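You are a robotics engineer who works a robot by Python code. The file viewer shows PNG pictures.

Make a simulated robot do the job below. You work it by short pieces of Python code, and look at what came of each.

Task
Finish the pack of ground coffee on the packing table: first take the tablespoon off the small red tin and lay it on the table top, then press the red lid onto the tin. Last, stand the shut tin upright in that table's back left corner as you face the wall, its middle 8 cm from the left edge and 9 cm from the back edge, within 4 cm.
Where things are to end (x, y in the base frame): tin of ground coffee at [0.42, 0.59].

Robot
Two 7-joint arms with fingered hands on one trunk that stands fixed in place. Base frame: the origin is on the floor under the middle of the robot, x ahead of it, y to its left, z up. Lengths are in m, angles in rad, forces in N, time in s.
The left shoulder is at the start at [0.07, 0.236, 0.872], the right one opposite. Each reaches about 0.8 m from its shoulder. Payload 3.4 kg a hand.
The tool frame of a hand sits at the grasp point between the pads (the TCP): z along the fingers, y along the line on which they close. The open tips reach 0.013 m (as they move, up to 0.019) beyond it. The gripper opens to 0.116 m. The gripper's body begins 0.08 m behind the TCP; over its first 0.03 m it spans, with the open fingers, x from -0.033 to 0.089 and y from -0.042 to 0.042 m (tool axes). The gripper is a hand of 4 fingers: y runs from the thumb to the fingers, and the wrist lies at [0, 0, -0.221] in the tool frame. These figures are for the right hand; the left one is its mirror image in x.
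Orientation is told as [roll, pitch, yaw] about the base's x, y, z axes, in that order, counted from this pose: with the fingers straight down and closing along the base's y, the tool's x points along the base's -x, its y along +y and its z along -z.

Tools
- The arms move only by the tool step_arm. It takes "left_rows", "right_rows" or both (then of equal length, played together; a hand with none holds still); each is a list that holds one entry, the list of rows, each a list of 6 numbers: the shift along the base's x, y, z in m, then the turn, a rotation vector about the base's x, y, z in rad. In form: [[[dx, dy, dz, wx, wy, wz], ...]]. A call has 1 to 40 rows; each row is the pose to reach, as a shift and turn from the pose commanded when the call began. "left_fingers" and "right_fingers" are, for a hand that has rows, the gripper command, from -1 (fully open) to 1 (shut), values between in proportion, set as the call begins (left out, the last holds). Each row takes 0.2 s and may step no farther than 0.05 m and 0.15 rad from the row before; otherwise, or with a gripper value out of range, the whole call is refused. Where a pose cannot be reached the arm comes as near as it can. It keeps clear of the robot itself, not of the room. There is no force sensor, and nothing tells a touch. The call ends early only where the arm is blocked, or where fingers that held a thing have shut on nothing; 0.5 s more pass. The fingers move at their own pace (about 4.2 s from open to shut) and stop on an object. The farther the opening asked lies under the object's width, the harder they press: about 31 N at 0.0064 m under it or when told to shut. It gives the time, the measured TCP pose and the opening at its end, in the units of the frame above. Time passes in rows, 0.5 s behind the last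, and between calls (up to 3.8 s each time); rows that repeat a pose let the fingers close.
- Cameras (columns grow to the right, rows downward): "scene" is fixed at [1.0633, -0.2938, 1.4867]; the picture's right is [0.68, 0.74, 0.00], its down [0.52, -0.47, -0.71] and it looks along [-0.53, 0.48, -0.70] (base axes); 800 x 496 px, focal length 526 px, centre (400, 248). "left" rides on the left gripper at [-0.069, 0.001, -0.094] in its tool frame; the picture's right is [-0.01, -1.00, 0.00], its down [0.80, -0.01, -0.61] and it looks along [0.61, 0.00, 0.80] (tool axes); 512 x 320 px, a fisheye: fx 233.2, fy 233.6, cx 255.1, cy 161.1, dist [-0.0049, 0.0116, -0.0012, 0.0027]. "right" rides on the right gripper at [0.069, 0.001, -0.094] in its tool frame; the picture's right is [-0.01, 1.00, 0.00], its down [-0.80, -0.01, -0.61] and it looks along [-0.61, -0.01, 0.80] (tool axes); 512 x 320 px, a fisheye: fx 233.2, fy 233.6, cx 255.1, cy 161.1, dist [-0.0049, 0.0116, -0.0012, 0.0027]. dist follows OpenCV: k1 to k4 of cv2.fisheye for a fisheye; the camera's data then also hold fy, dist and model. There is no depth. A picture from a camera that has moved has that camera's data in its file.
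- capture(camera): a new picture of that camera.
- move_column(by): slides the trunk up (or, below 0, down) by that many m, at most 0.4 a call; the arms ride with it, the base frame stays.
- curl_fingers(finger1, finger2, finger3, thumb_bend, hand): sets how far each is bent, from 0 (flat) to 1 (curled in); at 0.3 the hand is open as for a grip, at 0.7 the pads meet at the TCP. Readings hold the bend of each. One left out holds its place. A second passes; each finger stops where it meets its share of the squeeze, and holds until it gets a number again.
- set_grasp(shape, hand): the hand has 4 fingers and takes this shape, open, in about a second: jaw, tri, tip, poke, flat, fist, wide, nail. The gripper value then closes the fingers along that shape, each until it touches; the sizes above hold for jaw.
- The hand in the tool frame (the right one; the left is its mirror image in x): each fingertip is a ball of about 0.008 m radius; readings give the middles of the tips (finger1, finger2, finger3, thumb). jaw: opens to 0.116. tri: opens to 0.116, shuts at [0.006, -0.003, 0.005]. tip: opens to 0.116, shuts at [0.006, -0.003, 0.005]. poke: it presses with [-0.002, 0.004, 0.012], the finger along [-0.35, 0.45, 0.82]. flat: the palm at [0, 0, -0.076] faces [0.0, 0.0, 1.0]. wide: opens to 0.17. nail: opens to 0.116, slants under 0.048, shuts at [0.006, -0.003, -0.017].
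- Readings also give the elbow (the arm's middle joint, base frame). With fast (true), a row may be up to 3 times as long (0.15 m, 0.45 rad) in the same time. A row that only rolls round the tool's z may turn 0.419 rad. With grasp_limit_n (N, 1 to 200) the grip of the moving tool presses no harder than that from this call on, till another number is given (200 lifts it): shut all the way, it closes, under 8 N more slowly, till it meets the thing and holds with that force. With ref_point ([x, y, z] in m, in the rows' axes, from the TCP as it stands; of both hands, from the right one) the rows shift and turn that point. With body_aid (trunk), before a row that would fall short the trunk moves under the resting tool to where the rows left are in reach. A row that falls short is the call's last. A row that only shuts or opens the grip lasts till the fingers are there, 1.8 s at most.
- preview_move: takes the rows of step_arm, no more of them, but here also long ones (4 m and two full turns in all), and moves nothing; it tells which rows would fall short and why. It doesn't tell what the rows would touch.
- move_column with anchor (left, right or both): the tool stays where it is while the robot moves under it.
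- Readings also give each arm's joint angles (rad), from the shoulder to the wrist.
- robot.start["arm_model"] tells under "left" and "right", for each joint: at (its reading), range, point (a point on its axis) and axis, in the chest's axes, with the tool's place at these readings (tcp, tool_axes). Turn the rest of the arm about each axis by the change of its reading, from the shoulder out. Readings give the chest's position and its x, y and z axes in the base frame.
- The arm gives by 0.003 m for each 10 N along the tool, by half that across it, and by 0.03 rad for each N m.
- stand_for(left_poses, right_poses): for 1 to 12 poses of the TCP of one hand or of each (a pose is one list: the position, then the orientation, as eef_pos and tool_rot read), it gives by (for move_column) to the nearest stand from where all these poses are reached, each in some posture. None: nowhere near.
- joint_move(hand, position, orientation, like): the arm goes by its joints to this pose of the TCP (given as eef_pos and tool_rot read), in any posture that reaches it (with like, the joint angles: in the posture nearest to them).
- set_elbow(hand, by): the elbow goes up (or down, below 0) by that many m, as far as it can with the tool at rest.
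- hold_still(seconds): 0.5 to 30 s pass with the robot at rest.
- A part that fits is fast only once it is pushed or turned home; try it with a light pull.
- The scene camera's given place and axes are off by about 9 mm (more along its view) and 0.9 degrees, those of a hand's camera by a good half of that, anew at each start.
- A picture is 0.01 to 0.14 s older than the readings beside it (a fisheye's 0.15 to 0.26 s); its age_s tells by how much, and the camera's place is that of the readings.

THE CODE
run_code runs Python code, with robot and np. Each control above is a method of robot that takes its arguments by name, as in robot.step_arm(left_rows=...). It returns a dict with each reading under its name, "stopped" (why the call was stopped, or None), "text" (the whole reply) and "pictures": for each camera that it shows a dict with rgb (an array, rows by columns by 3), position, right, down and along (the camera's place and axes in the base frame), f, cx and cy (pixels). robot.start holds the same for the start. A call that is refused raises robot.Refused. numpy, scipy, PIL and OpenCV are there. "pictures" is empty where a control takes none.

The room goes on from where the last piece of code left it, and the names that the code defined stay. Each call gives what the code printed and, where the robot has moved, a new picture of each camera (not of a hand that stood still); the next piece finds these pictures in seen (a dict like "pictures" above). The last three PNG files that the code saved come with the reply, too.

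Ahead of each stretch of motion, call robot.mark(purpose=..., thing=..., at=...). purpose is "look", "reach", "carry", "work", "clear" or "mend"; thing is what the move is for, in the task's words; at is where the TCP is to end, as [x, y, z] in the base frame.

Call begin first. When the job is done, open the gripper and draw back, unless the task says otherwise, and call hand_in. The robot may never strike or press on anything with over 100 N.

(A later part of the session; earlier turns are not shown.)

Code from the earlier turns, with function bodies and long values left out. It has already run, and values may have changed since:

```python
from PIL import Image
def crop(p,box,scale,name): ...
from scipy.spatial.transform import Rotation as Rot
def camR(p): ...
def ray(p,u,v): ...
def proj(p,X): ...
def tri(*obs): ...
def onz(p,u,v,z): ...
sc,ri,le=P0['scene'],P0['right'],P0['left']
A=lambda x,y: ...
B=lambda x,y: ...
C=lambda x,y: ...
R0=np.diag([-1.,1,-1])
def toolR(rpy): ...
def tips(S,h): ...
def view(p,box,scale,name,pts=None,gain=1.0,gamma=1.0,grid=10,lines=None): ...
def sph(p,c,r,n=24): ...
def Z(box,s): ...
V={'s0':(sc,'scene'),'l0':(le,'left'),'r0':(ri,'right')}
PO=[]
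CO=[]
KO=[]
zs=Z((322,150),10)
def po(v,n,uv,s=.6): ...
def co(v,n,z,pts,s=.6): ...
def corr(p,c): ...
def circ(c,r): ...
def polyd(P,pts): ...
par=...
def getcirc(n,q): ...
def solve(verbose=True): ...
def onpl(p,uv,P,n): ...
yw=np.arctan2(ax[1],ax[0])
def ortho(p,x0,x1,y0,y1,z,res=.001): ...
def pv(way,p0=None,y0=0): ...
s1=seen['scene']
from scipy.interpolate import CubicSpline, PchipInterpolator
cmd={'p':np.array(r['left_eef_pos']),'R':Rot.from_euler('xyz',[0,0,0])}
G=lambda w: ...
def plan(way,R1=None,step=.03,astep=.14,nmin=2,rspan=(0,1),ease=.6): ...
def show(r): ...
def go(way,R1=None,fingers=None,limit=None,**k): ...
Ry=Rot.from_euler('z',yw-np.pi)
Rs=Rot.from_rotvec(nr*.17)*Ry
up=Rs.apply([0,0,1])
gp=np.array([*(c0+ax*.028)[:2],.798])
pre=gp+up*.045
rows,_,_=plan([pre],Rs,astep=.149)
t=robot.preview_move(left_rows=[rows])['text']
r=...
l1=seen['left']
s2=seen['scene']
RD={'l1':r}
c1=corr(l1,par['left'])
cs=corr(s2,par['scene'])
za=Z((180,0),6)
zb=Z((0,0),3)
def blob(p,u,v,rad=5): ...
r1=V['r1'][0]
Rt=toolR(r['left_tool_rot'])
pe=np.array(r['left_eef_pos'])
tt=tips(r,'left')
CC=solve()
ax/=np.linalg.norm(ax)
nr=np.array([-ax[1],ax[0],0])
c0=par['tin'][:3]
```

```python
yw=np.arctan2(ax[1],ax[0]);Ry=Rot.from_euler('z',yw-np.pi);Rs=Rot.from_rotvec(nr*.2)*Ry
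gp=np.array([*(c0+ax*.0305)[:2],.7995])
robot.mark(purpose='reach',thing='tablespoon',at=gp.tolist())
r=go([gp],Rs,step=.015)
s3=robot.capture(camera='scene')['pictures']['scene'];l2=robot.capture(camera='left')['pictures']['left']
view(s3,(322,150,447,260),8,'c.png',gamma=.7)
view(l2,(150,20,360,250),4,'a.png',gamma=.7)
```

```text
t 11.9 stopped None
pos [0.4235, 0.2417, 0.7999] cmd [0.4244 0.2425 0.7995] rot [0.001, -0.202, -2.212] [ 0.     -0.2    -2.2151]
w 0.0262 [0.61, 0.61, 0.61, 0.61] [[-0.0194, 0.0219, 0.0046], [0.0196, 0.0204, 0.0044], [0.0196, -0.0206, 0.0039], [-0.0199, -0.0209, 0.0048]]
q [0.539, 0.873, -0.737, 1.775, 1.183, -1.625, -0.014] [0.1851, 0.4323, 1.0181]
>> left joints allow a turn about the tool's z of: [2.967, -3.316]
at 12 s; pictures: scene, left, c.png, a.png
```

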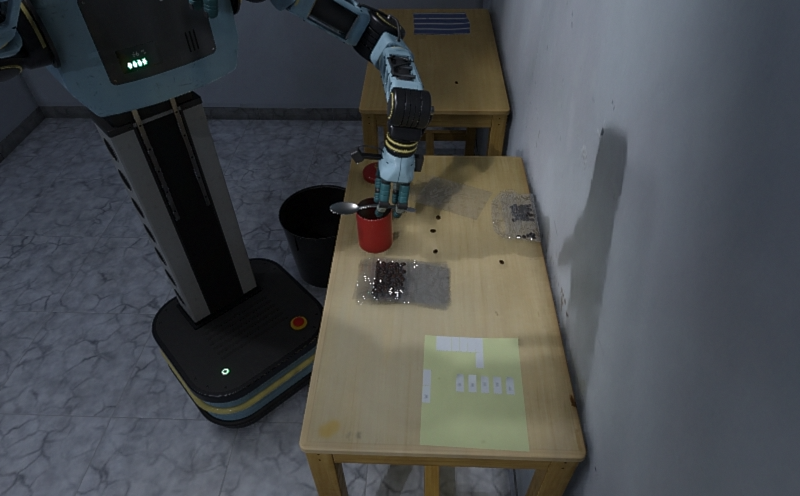

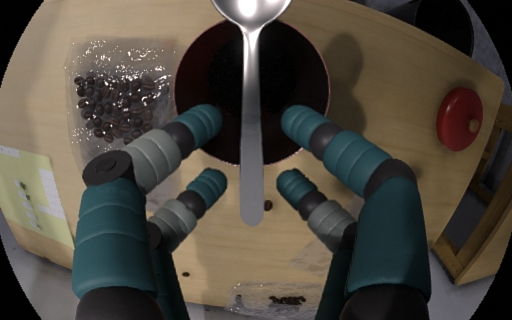

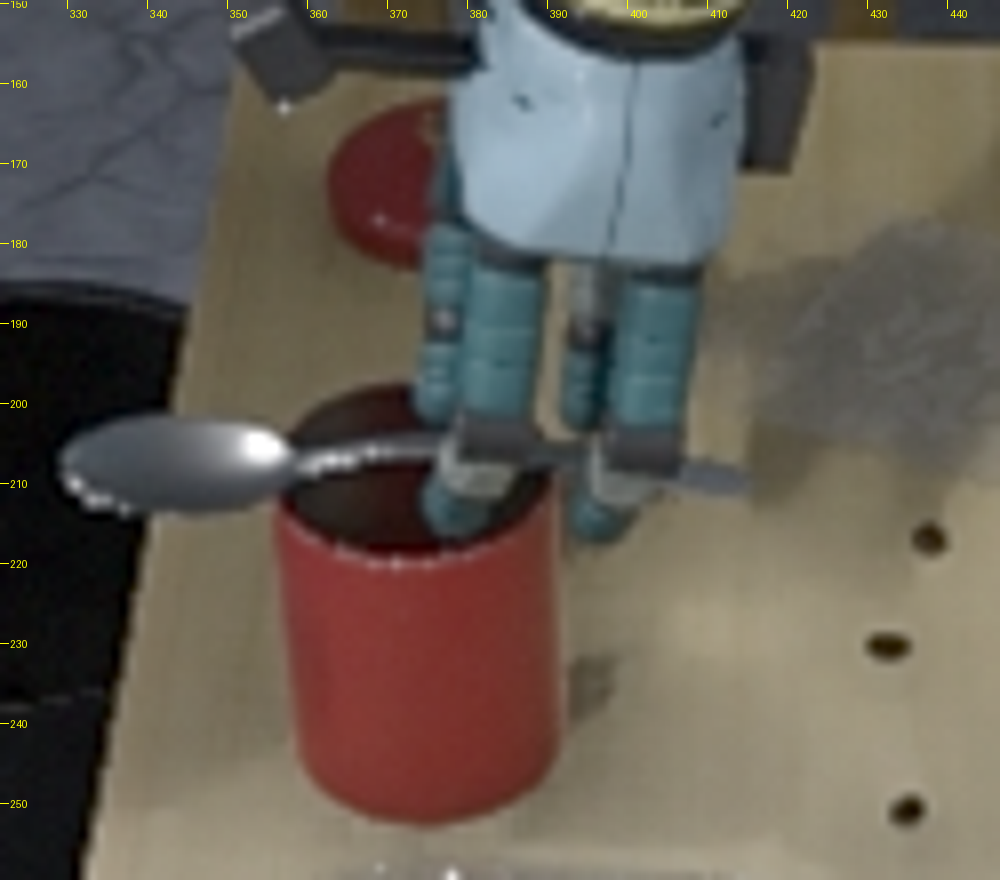

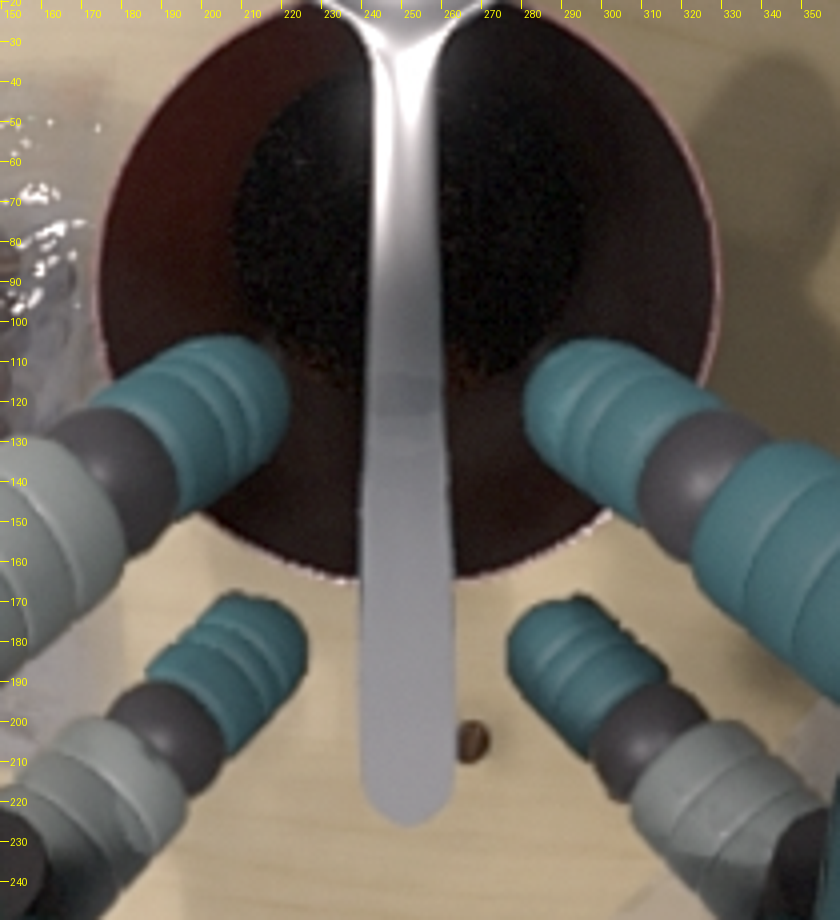

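```python
V['l2']=(l2,'left');RD['l2']=r
def grip(g,limit=None,n=1):
    kw={} if limit is None else {'grasp_limit_n':limit}
    r=robot.step_arm(left_rows=[[[0.]*6]*n],left_fingers=g,**kw);show(r);return r
def snap():
    return robot.capture(camera='scene')['pictures']['scene'],robot.capture(camera='left')['pictures']['left']
r=grip(1,12)
s,l=snap()
view(s,(322,150,447,260),8,'c.png',gamma=.7)
view(l,(150,20,360,250),4,'a.png',gamma=.7)
```

```text
t 13.7 stopped None
pos [0.4238, 0.2419, 0.8002] cmd [0.4244 0.2425 0.7995] rot [0.0, -0.202, -2.212] [ 0.     -0.2    -2.2151]
w 0.0001 [0.71, 0.71, 0.7, 0.7] [[-0.019, 0.0042, 0.0051], [0.0194, 0.006, 0.0056], [0.0191, -0.0079, 0.0052], [-0.0194, -0.0078, 0.0053]]
q [0.539, 0.873, -0.735, 1.775, 1.183, -1.625, -0.014] [0.1851, 0.4323, 1.0181]
>> left joints allow a turn about the tool's z of: [2.967, -3.316]
at 14 s; pictures: scene, left, c.png, a.png
```

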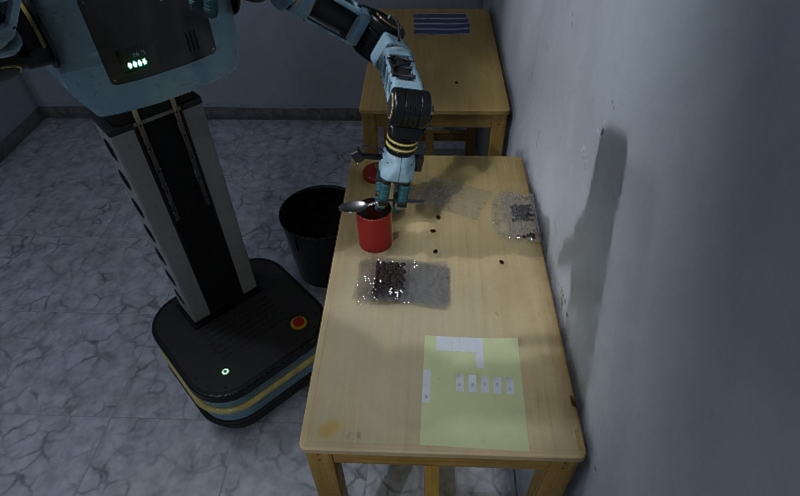

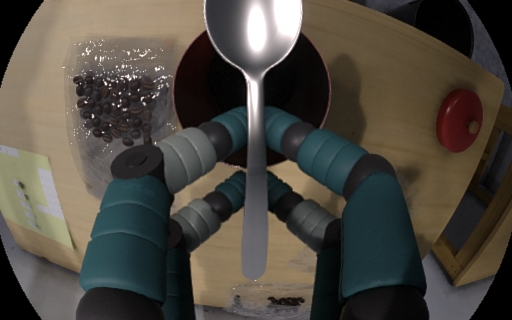

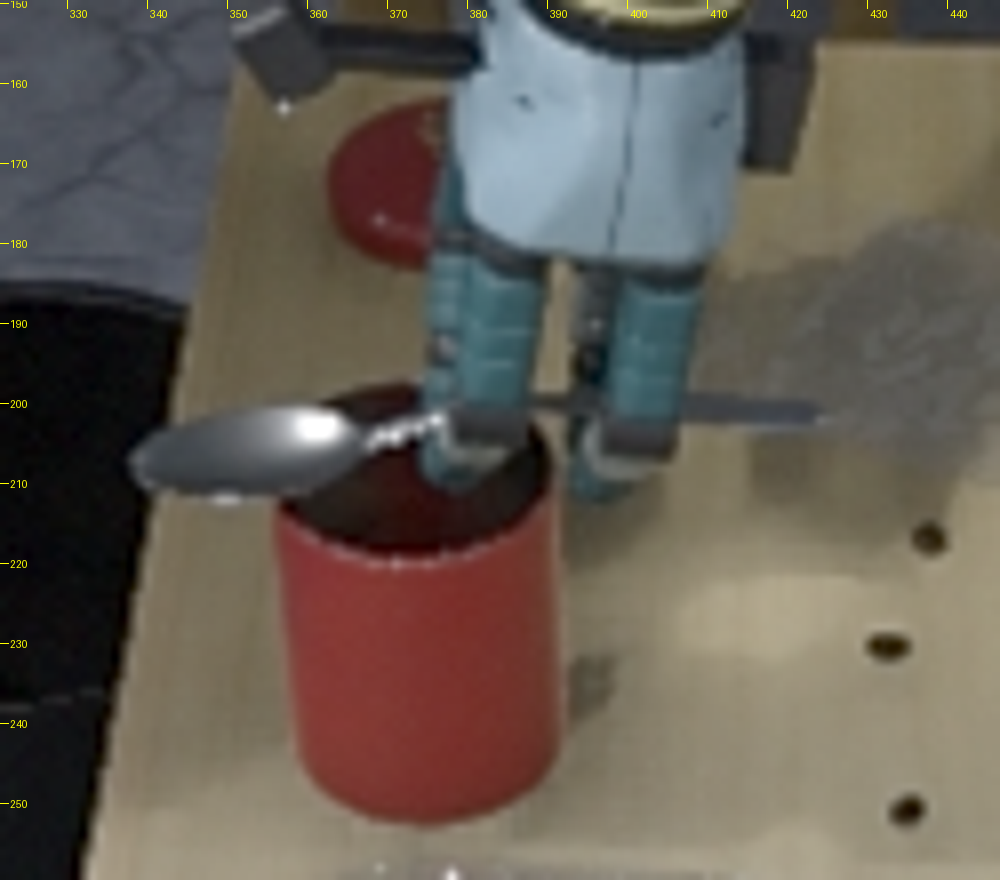

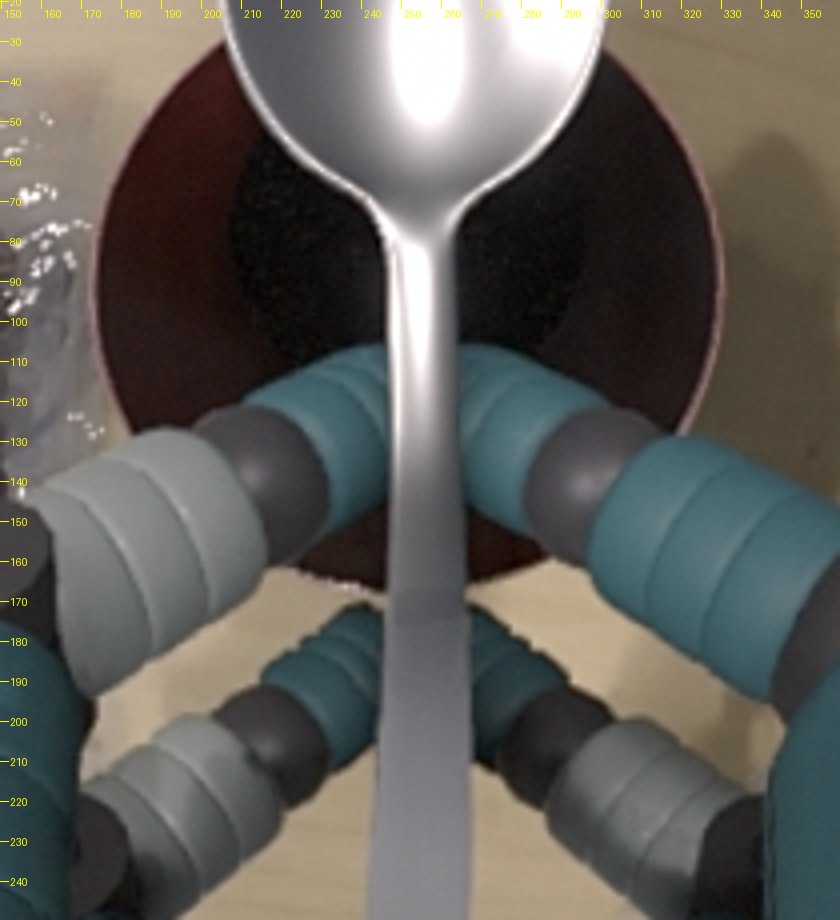

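```python
rr=robot.capture(camera='left');print(rr['text']);l3=rr['pictures']['left'];s4=robot.capture(camera='scene')['pictures']['scene'];r4=robot.capture(camera='right')['pictures']['right']
cs=corr(s4,par['scene'])
view(s4,(330,170,435,235),12,'c.png',gamma=.7,pts=np.vstack([sph(cs,c,.008,12) for c in tips(r,'left')]))
view(l3,(0,0,512,320),3,'a.png',gamma=.7,grid=20)
view(r4,(290,0,390,90),10,'b.png',gamma=.6)
```

```text
taken
at 14 s; pictures: c.png, a.png, b.png
```

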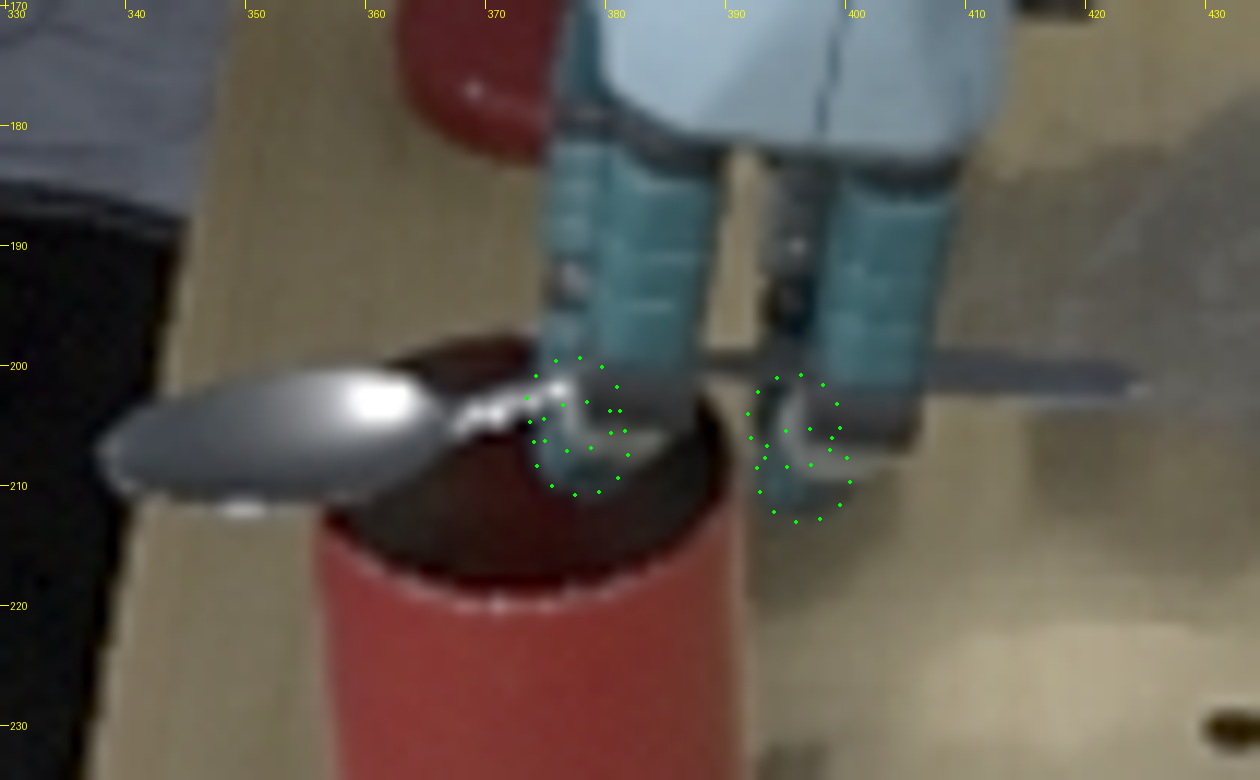

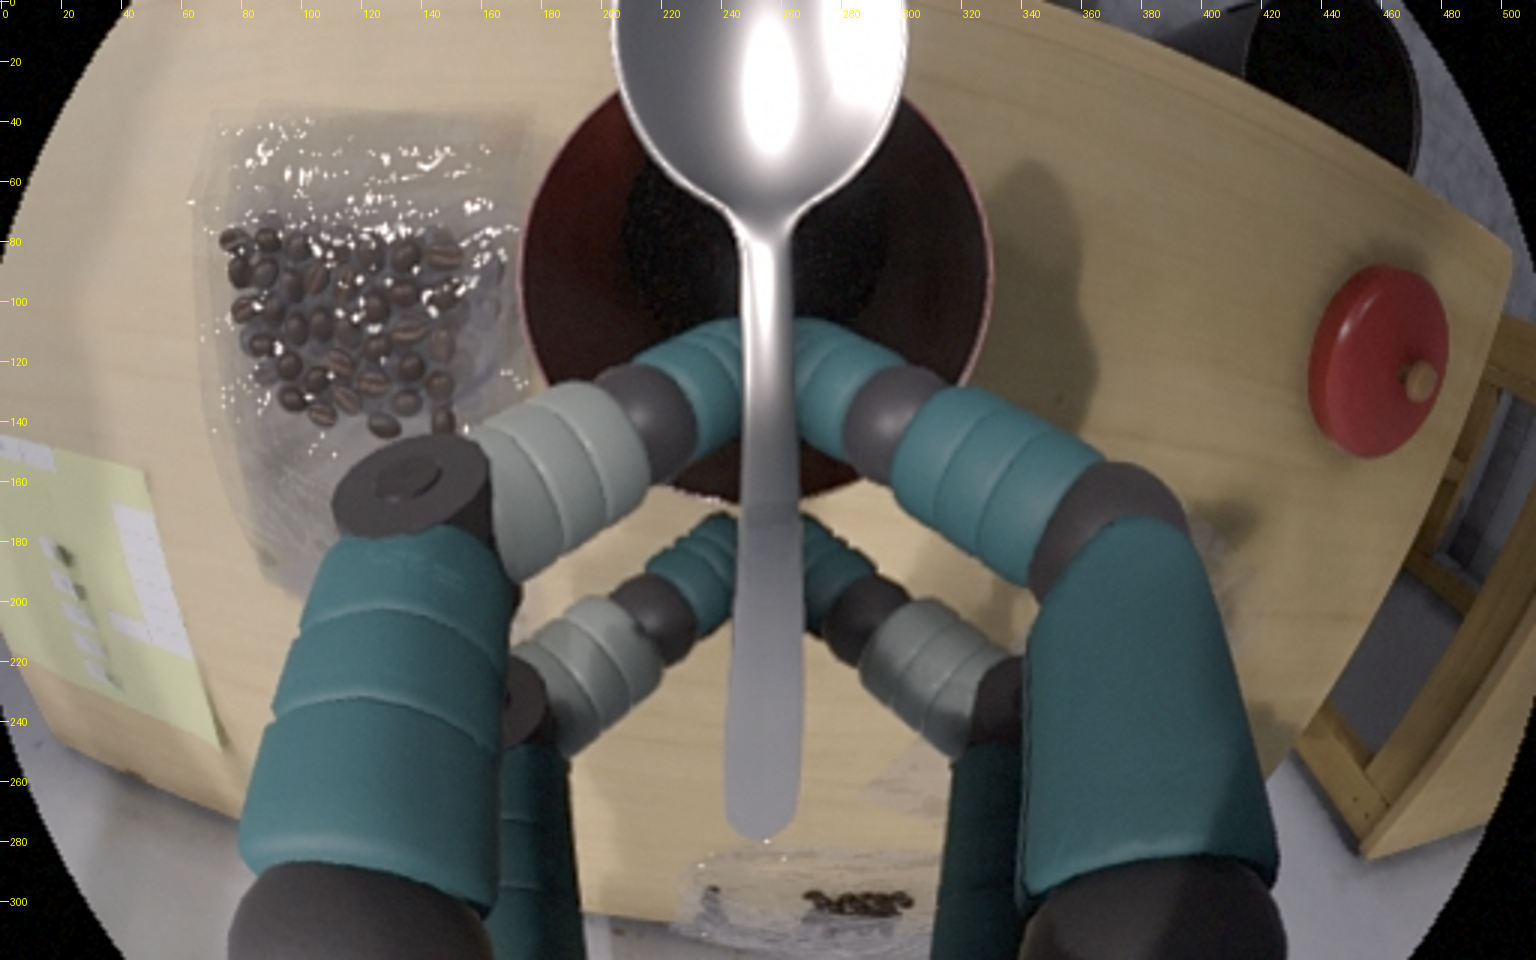

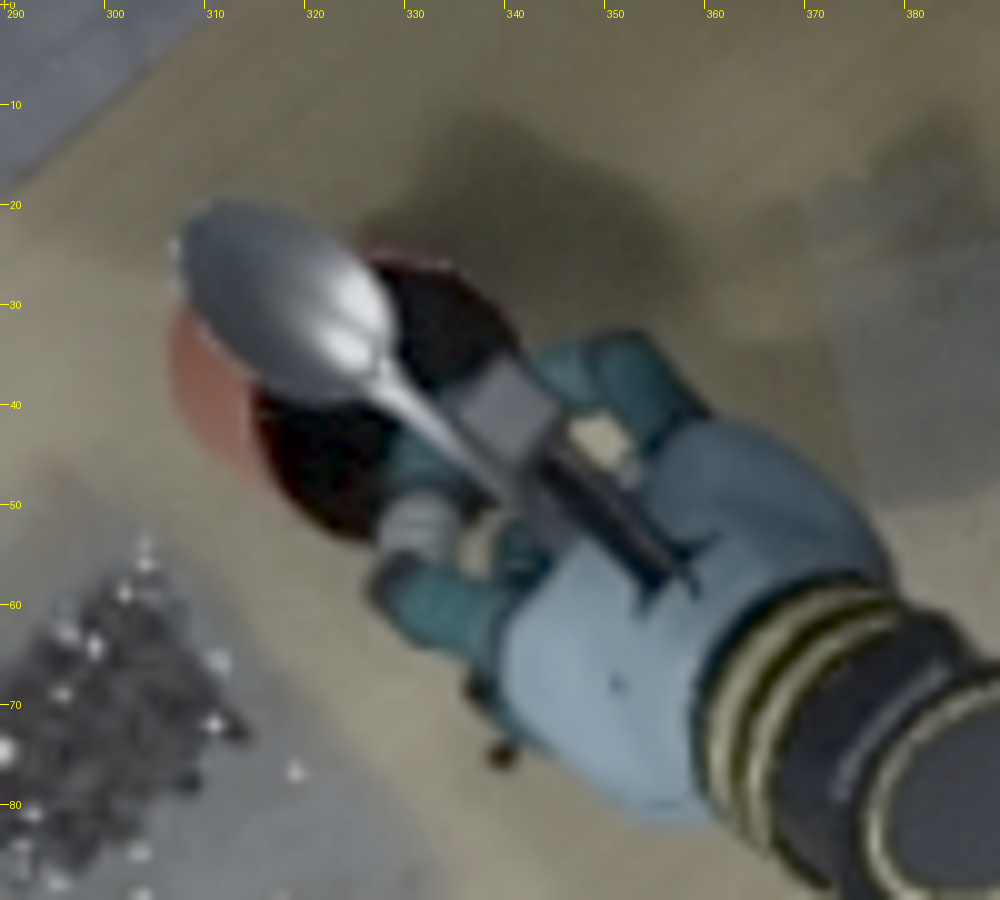

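```python
del V['l2'];V['l3']=(l3,'left');RD['l3']=r
zc=Z((330,170),12)
co('l3','rim',zb,[(610,97),(560,152),(530,215),(518,280),(525,335),(545,383),(680,492),(730,501),(830,494),(965,375),(985,325),(992,270),(978,200),(945,135),(910,98)],.8)
po('l3','knob',zb(1421,383));po('l3','T_p1',zb(142,469),.8);po('l3','T_p2',zb(222,750),.8)
PO[:]=[o for o in PO if not(o[0]=='r0' and o[1]=='T_p2')]
CC=solve();c0=par['tin'][:3]
Rt=toolR(r['left_tool_rot']);pe=np.array(r['left_eef_pos'])
for n,a,b in [('neck',(462,422),(765,238)),('hend',(1143,386),(764,841))]:
    X,e=tri((CC['s0'],*zc(*a)),(CC['l3'],*zb(*b)));print(n,X,e,(X-c0)@ax,(X-c0)@nr,'tool',(X-pe)@Rt)
for q in [(96,455),(462,422),(500,410),(555,390),(720,362),(950,372),(1050,380),(1143,386)]:
    Y=onpl(CC['s0'],zc(*q),X,nr);print('s',round((Y-c0)@ax,4),Y,'tool',(Y-pe)@Rt)
for t in tips(r,'left'): print((t-c0)@ax,(t-c0)@nr,t[2])
print('old')
for q in [(73,580),(372,577),(470,560),(530,556),(590,556),(650,562),(710,570),(780,580),(850,591),(940,602)]:
    Y=onpl(CC['s0'],zs(*q),par['hend'],nr);print('s',round((Y-c0)@ax,4),Y,'tool',(Y-pe)@Rt)
```

```text
scene [-0.0046 -0.003   0.0019  0.0008 -0.0081  0.0113] +- [0.0035 0.0029 0.0034 0.0029 0.0032 0.0026]
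left [ 0.0003 -0.0037  0.0099  0.0022  0.0114  0.0041] +- [0.0007 0.0009 0.0011 0.003  0.003  0.0032]
right [ 0.0023 -0.0015  0.0089  0.009   0.0009  0.0081] +- [0.0016 0.0017 0.0012 0.0031 0.0031 0.0034]
h [0.7002] +- [0.0013]
tin [0.4062 0.2184 0.7933 0.0366] +- [0.0005 0.0005 0.001  0.0002]
lid [0.2255 0.3817 0.7053 0.0402] +- [0.0019 0.0011 0.003  0.0005]
knob [0.2257 0.3817 0.726 ] +- [0.0015 0.0013 0.002 ]
neck [0.3898 0.1962 0.7981] +- [0.001 0.001 0.002]
btip [0.3511 0.1495 0.802 ] +- [0.0018 0.0017 0.0025]
hend [0.4593 0.2887 0.7808] +- [0.0009 0.0012 0.0018]
[('pleft', np.float64(1.9)), ('l3T_p2', np.float64(2.5)), ('l1rim', np.float64(2.1))]
neck [0.3999 0.2119 0.8025] [0.0009 0.0009] -0.009013436832542443 0.0011878931593692081 tool [-0.038  -0.0012  0.0054]
hend [0.471  0.3052 0.8047] [0.0044 0.0044] 0.10830179521753461 0.0003523699810749754 tool [ 0.0765 -0.0001 -0.0203]
s -0.0718 [0.3628 0.1612 0.8019] tool [-0.0994 -0.0006  0.0186]
s -0.0099 [0.4    0.2108 0.8031] tool [-0.039  -0.0004  0.005 ]
s -0.0033 [0.404  0.216  0.8051] tool [-0.0329 -0.0004  0.0018]
s 0.0062 [0.4097 0.2236 0.8085] tool [-0.0243 -0.0004 -0.0035]
s 0.0342 [0.4265 0.246  0.8119] tool [ 0.0025 -0.0003 -0.0125]
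s 0.0733 [0.45   0.2773 0.806 ] tool [ 0.0419 -0.0002 -0.0145]
s 0.0904 [0.4603 0.291  0.8026] tool [ 0.0594 -0.0001 -0.0146]
s 0.1065 [0.4699 0.3038 0.7997] tool [ 0.0757 -0.0001 -0.015 ]
0.009686815615620587 -0.004203141628651244 0.7990156491163123
0.04721104516545078 -0.005888587774746703 0.7908216593689267
0.04695496081605345 0.008010695174822644 0.7912737150002431
0.009218188828637132 0.00779548356962831 0.7988999672865721
old
s -0.0892 [0.3529 0.147  0.8038] tool [-0.1168 -0.0001  0.0202]
s -0.0291 [0.389  0.195  0.7987] tool [-0.0569  0.0001  0.0132]
s -0.009 [0.401  0.2111 0.8013] tool [-0.0377  0.0002  0.0066]
s 0.0033 [0.4084 0.2209 0.8011] tool [-0.0257  0.0002  0.0043]
s 0.0155 [0.4157 0.2307 0.7999] tool [-0.0135  0.0002  0.003 ]
s 0.0276 [0.423  0.2404 0.7972] tool [-0.001   0.0003  0.0033]
s 0.0399 [0.4304 0.2502 0.7938] tool [0.0116 0.0003 0.0041]
s 0.0543 [0.439  0.2617 0.7898] tool [0.0265 0.0004 0.0052]
s 0.0687 [0.4477 0.2732 0.7854] tool [0.0416 0.0004 0.0066]
s 0.0875 [0.4589 0.2882 0.7806] tool [0.0609 0.0005 0.0076]
at 14 s; pictures: none, as the robot has not moved
```

```python
print(l3['age_s'],s4['age_s'],l['age_s'],s['age_s'])
robot.mark(purpose='mend',thing='tablespoon',at=cmd['p'].tolist())
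r=robot.hold_still(seconds=.5);show(r)
s5,l5=snap()
ims=[view(p,(330,185,435,225),10,None,gamma=.7) for p in (s,s4,s5)]
Image.fromarray(np.vstack([np.array(i) for i in ims])).save('c.png')
ims=[view(p,(200,0,310,300),3,None,gamma=.7) for p in (l,l3,l5)]
Image.fromarray(np.hstack([np.array(i) for i in ims])).save('a.png')
```

```text
0.223 0.036 0.223 0.036
t 14.2 stopped None
pos [0.4238, 0.2419, 0.8002] cmd [0.4244 0.2425 0.7995] rot [0.001, -0.202, -2.212] [ 0.     -0.2    -2.2151]
w 0.0001 [0.72, 0.72, 0.71, 0.7] [[-0.0192, 0.0044, 0.0035], [0.0187, 0.0044, 0.0043], [0.0185, -0.0061, 0.0046], [-0.0187, -0.0041, 0.0042]]
q [0.539, 0.873, -0.735, 1.775, 1.183, -1.625, -0.014] [0.1851, 0.4323, 1.0181]
at 14 s; pictures: scene, c.png, a.png
```

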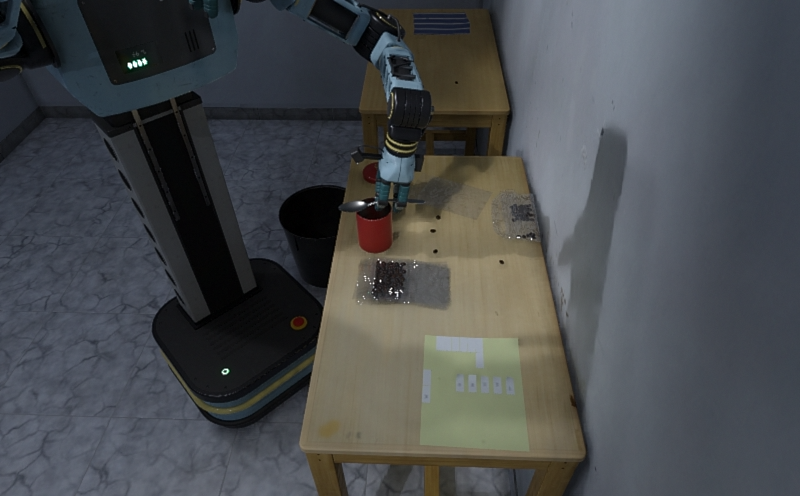

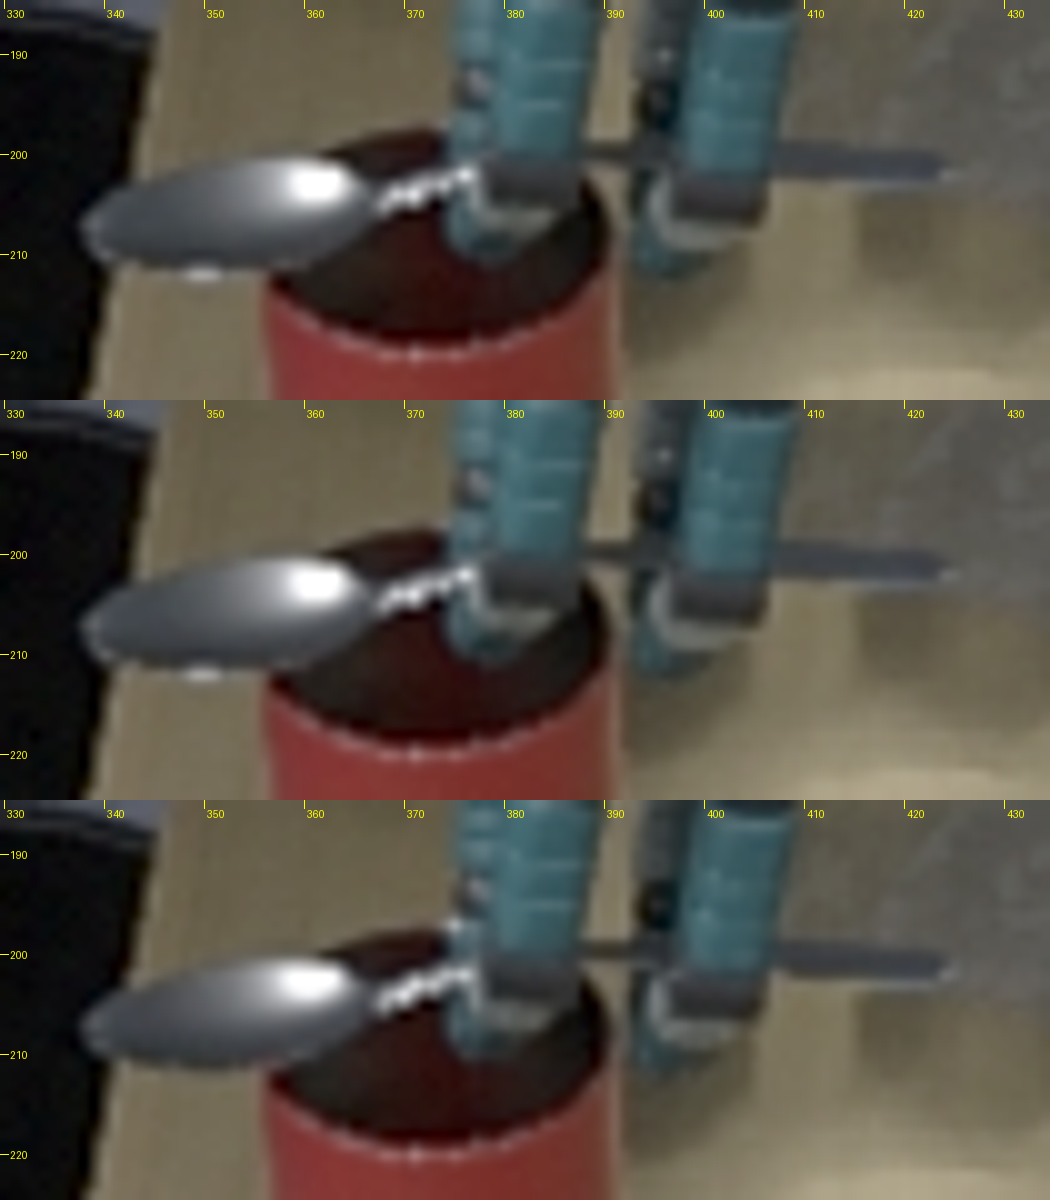

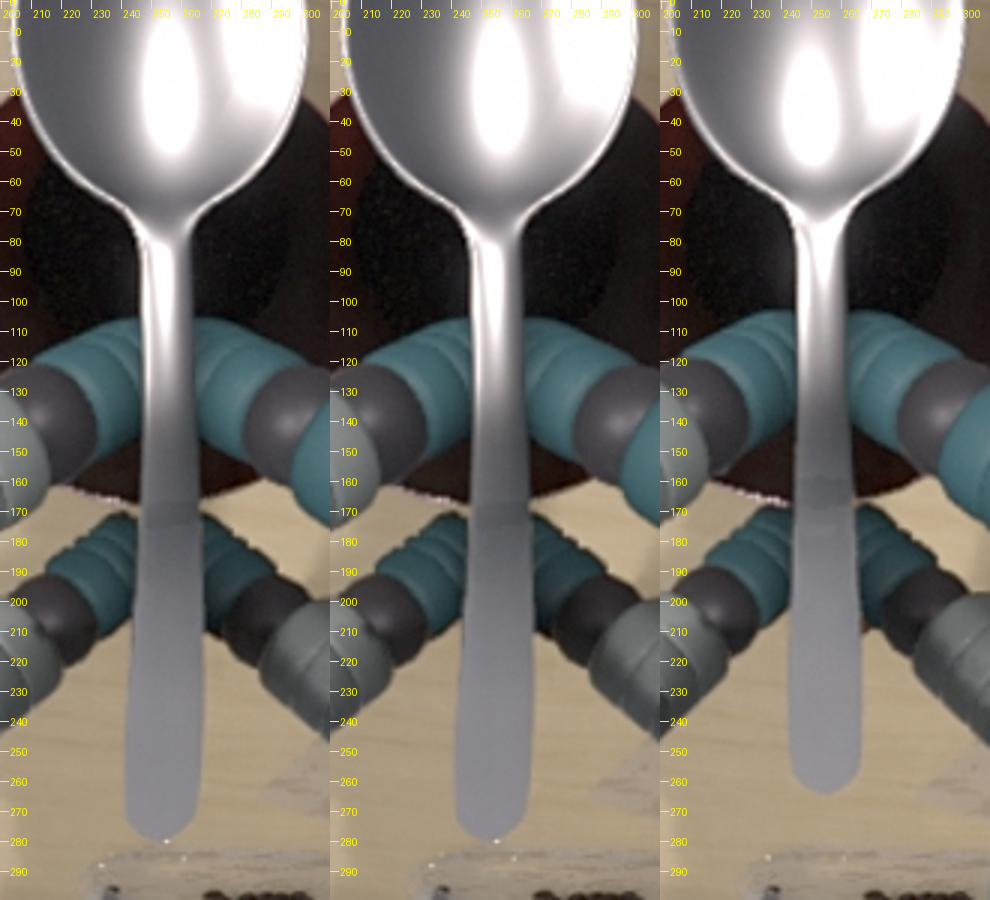

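```python
V['l3']=(l5,'left')
CO[:]=[o for o in CO if o[0]!='l3'];PO[:]=[o for o in PO if o[0]!='l3']
c5=corr(l5,par['left'])
view(l5,(0,0,512,320),3,'a.png',gamma=.7,grid=20,pts=np.vstack([proj(c5,getcirc('rim',par))[::5],proj(c5,[par[k] for k in par if k.startswith('T_') or k=='knob'])]))
ims=[ortho(corr(p,par[c]),.16,.56,.15,.50,.70,.0006) for p,c in((le,'left'),(s1,'scene'))]
Image.fromarray(np.hstack([np.array(i) for i in ims])).save('b.png')
def Rp(pitch,yaw=None):
    yaw=yw if yaw is None else yaw
    return Rot.from_euler('xyz',[0,-pitch,yaw-np.pi])
def TR(R): return R.as_matrix()@R0
inn=np.array([-.019,0,.004]);ci=cmd['p']+TR(cmd['R'])@inn
rows=[]
for t in np.arange(1,9)/8:
    u=t-.5*np.sin(2*np.pi*t)/(2*np.pi);R=Rp(.2-.71*u);p=ci+u*(ax*.006+[0,0,.001])-TR(R)@inn
    rows.append([*map(float,p-cmd['p']),*map(float,(R*cmd['R'].inv()).as_rotvec())])
tilt_rows,tilt_p,tilt_R=rows,p,R;print(p)
ex=[[*(np.array(q)-cmd['p']),*(Rp(-.46,.7)*cmd['R'].inv()).as_rotvec()] for q in ([.42,.25,.84],[.36,.33,.83],[.36,.33,.72])]
print(robot.preview_move(left_rows=[rows+ex])['text'])
```

```text
[0.4251 0.2434 0.8131]
every row is in reach
left fingertips at the last pose, as now bent (base frame): [[0.35, 0.317, 0.709], [0.376, 0.339, 0.726], [0.37, 0.347, 0.726], [0.344, 0.324, 0.709]]
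at 14 s; pictures: scene, a.png, b.png
```

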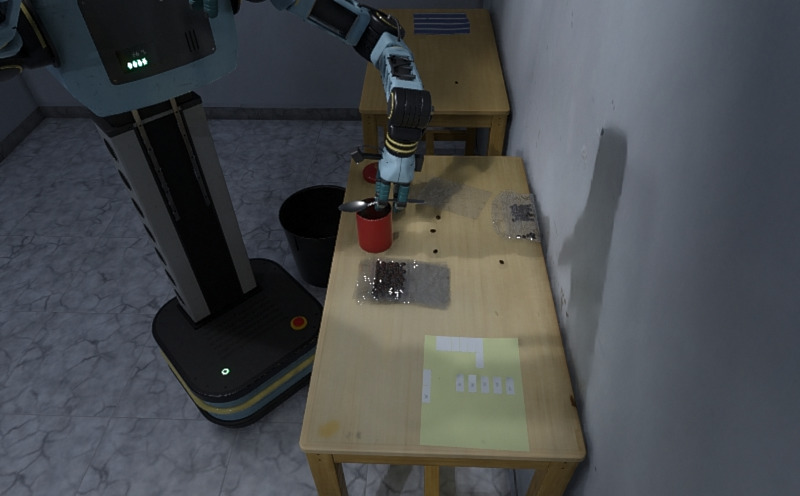

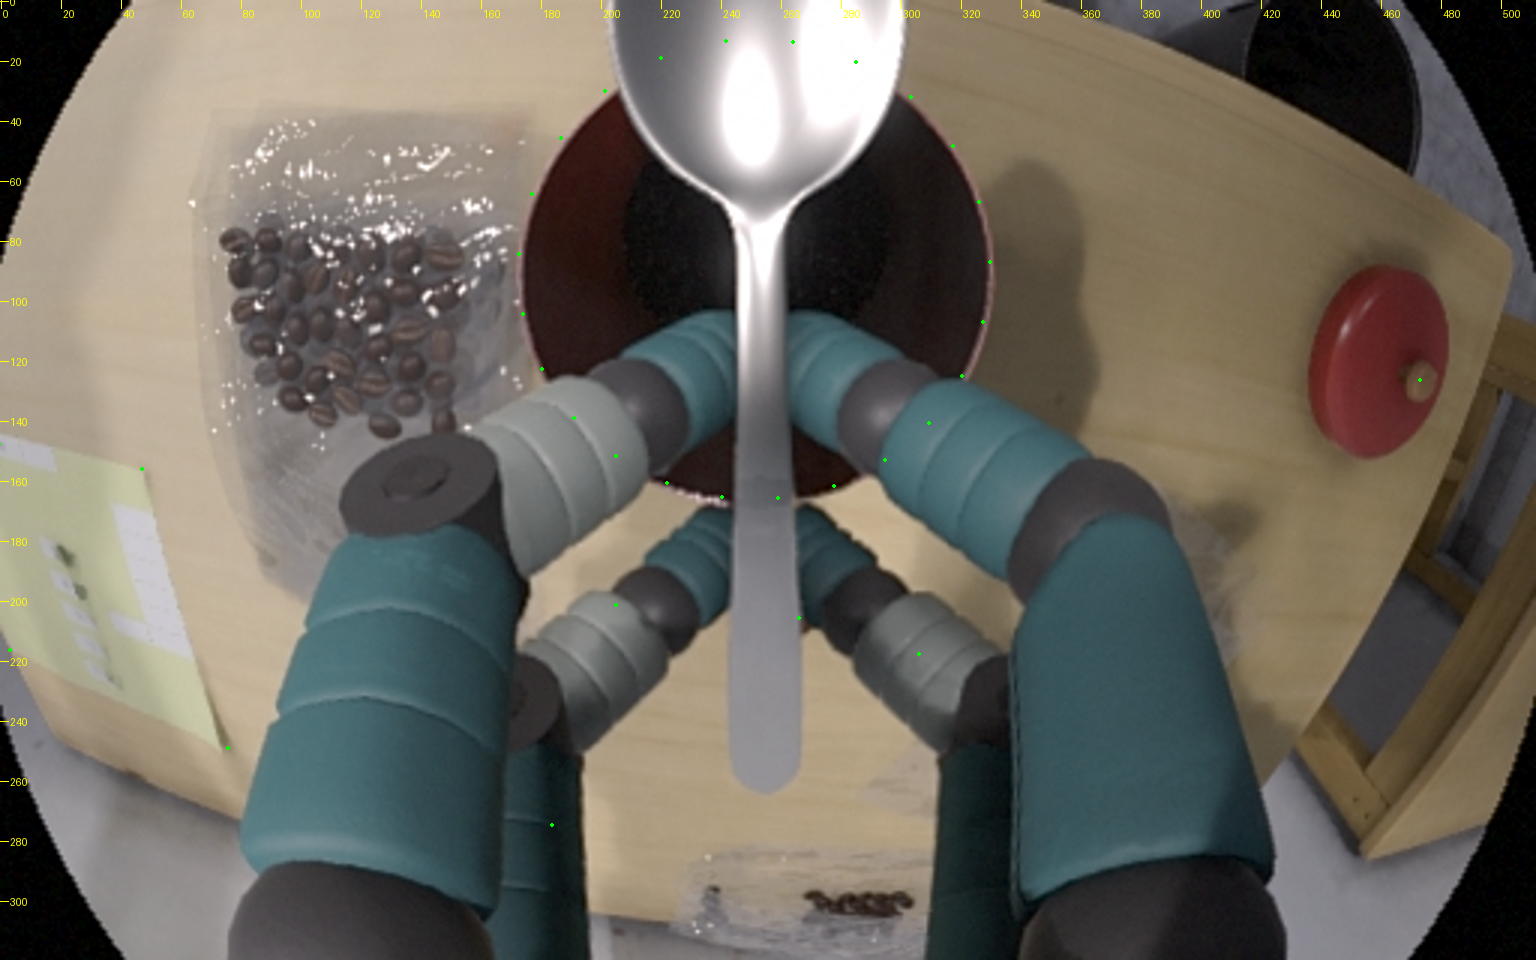

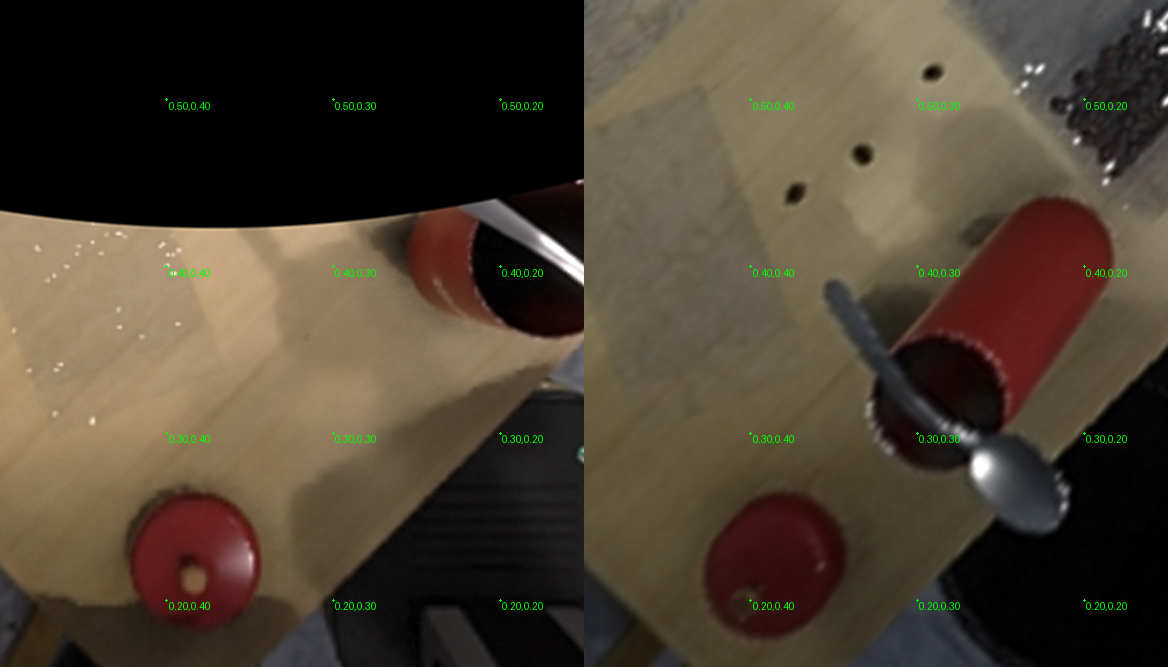

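```python
co('l3','rim',zb,[(610,97),(560,152),(530,215),(518,280),(525,335),(545,383),(680,492),(730,501),(830,494),(965,375),(985,325),(992,270),(978,200),(945,135),(910,98)],.8)
po('l3','knob',zb(1421,383));po('l3','T_p1',zb(142,469),.8)
robot.mark(purpose='mend',thing='tablespoon',at=tilt_p.tolist())
r=robot.curl_fingers(finger2=.61,finger3=.61,hand='left');show(r)
s,l=snap()
view(s,(330,170,435,235),10,'c.png',gamma=.7);view(l,(100,0,400,320),3,'a.png',gamma=.7)
```

```text
t 15.7 stopped None
pos [0.4238, 0.2419, 0.8002] cmd [0.4244 0.2425 0.7995] rot [0.0, -0.202, -2.212] [ 0.     -0.2    -2.2151]
w 0.0001 [0.72, 0.65, 0.63, 0.7] [[-0.0193, 0.0045, 0.0051], [0.0191, 0.0151, 0.0055], [0.0191, -0.0173, 0.0052], [-0.0189, -0.006, 0.004]]
q [0.539, 0.873, -0.735, 1.775, 1.183, -1.625, -0.014] [0.1851, 0.4323, 1.0181]
at 16 s; pictures: scene, c.png, a.png
```

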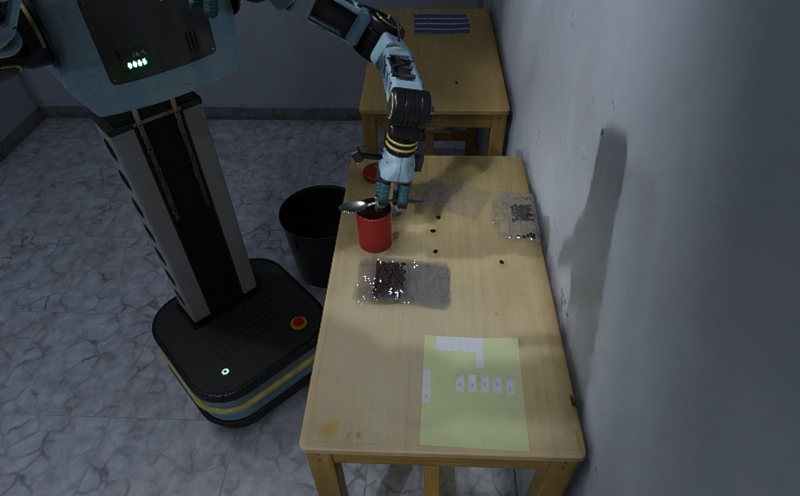

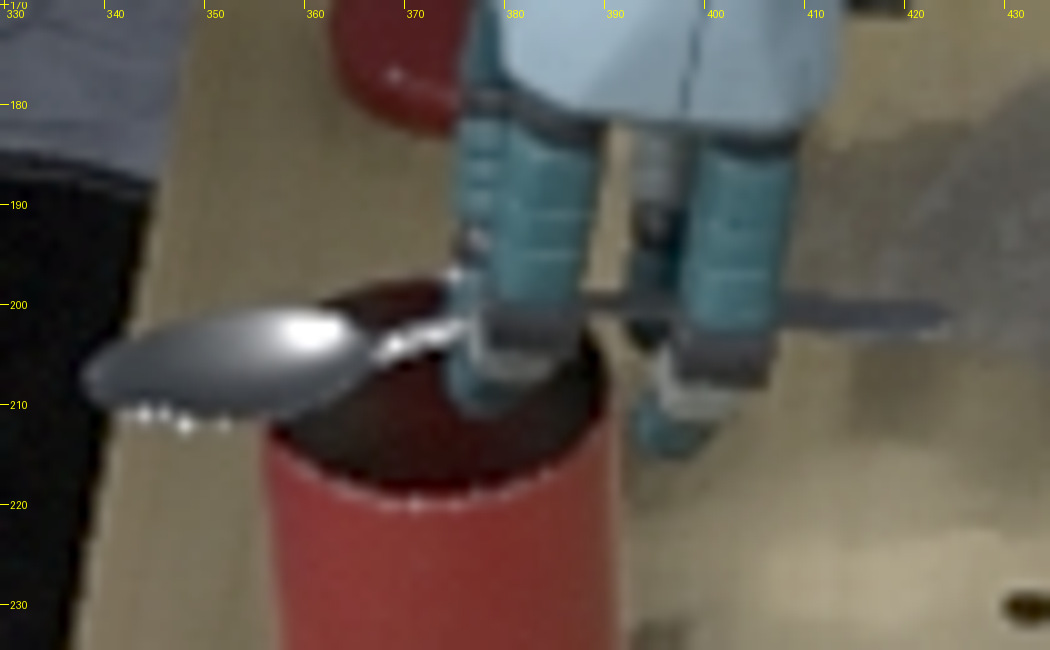

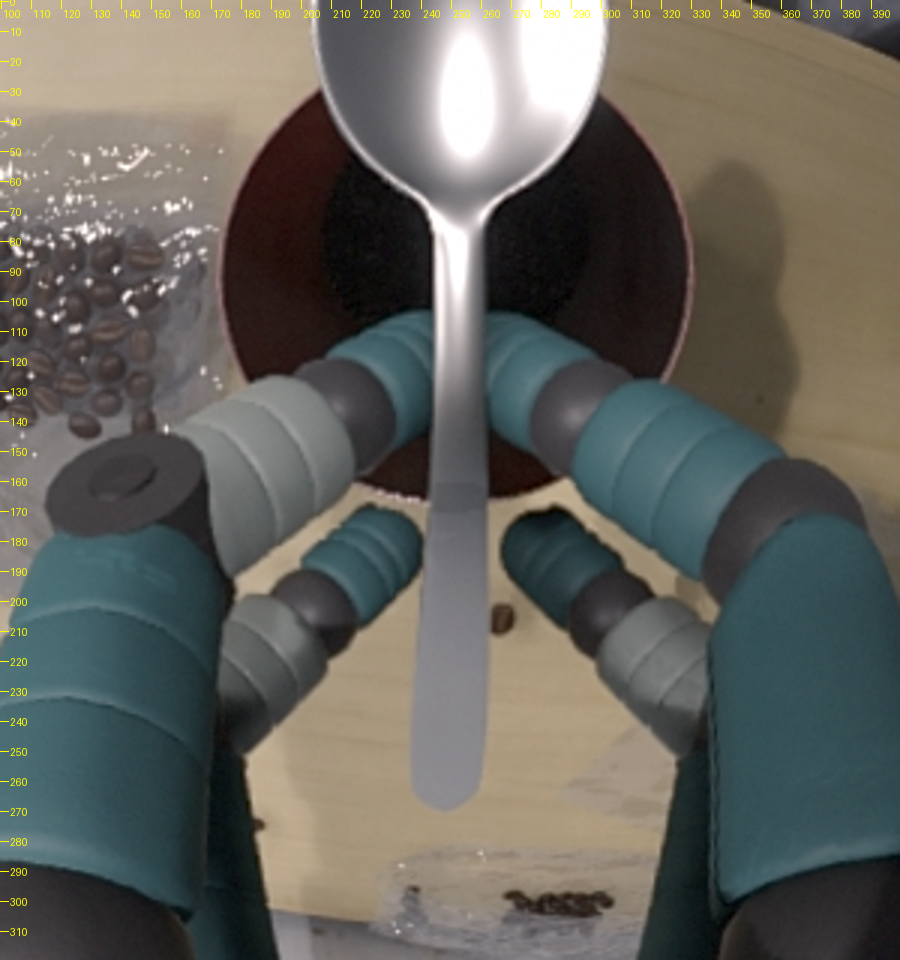

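```python
rows=[]
for t in np.arange(1,11)/10:
    u=t-.85*np.sin(2*np.pi*t)/(2*np.pi);R=Rp(.2-.73*u);p=ci+u*(ax*.005+[0,0,.001])-TR(R)@inn
    rows.append([*map(float,p-cmd['p']),*map(float,(R*cmd['R'].inv()).as_rotvec())])
r=robot.step_arm(left_rows=[rows]);cmd['p']=p;cmd['R']=R;show(r)
s,l=snap();cs=corr(s,par['scene'])
view(s,(330,170,435,235),10,'c.png',gamma=.7,pts=np.vstack([sph(cs,c,.008,12) for c in tips(r,'left')]));view(l,(100,0,400,320),3,'a.png',gamma=.7)
```

```text
t 18.2 stopped None
pos [0.4227, 0.2442, 0.8144] cmd [0.4244 0.2424 0.8134] rot [-0.004, 0.531, -2.216] [ 0.      0.53   -2.2151]
w 0.0001 [0.71, 0.61, 0.61, 0.7] [[-0.0193, 0.0045, 0.0051], [0.0188, 0.021, 0.0045], [0.0191, -0.0212, 0.005], [-0.0195, -0.0055, 0.0053]]
q [0.592, 0.794, -1.082, 2.093, 0.389, -1.857, 0.375] [0.1983, 0.4097, 1.0062]
>> left joints allow a turn about the tool's z of: [4.014, -3.665]
at 18 s; pictures: scene, left, c.png, a.png
```

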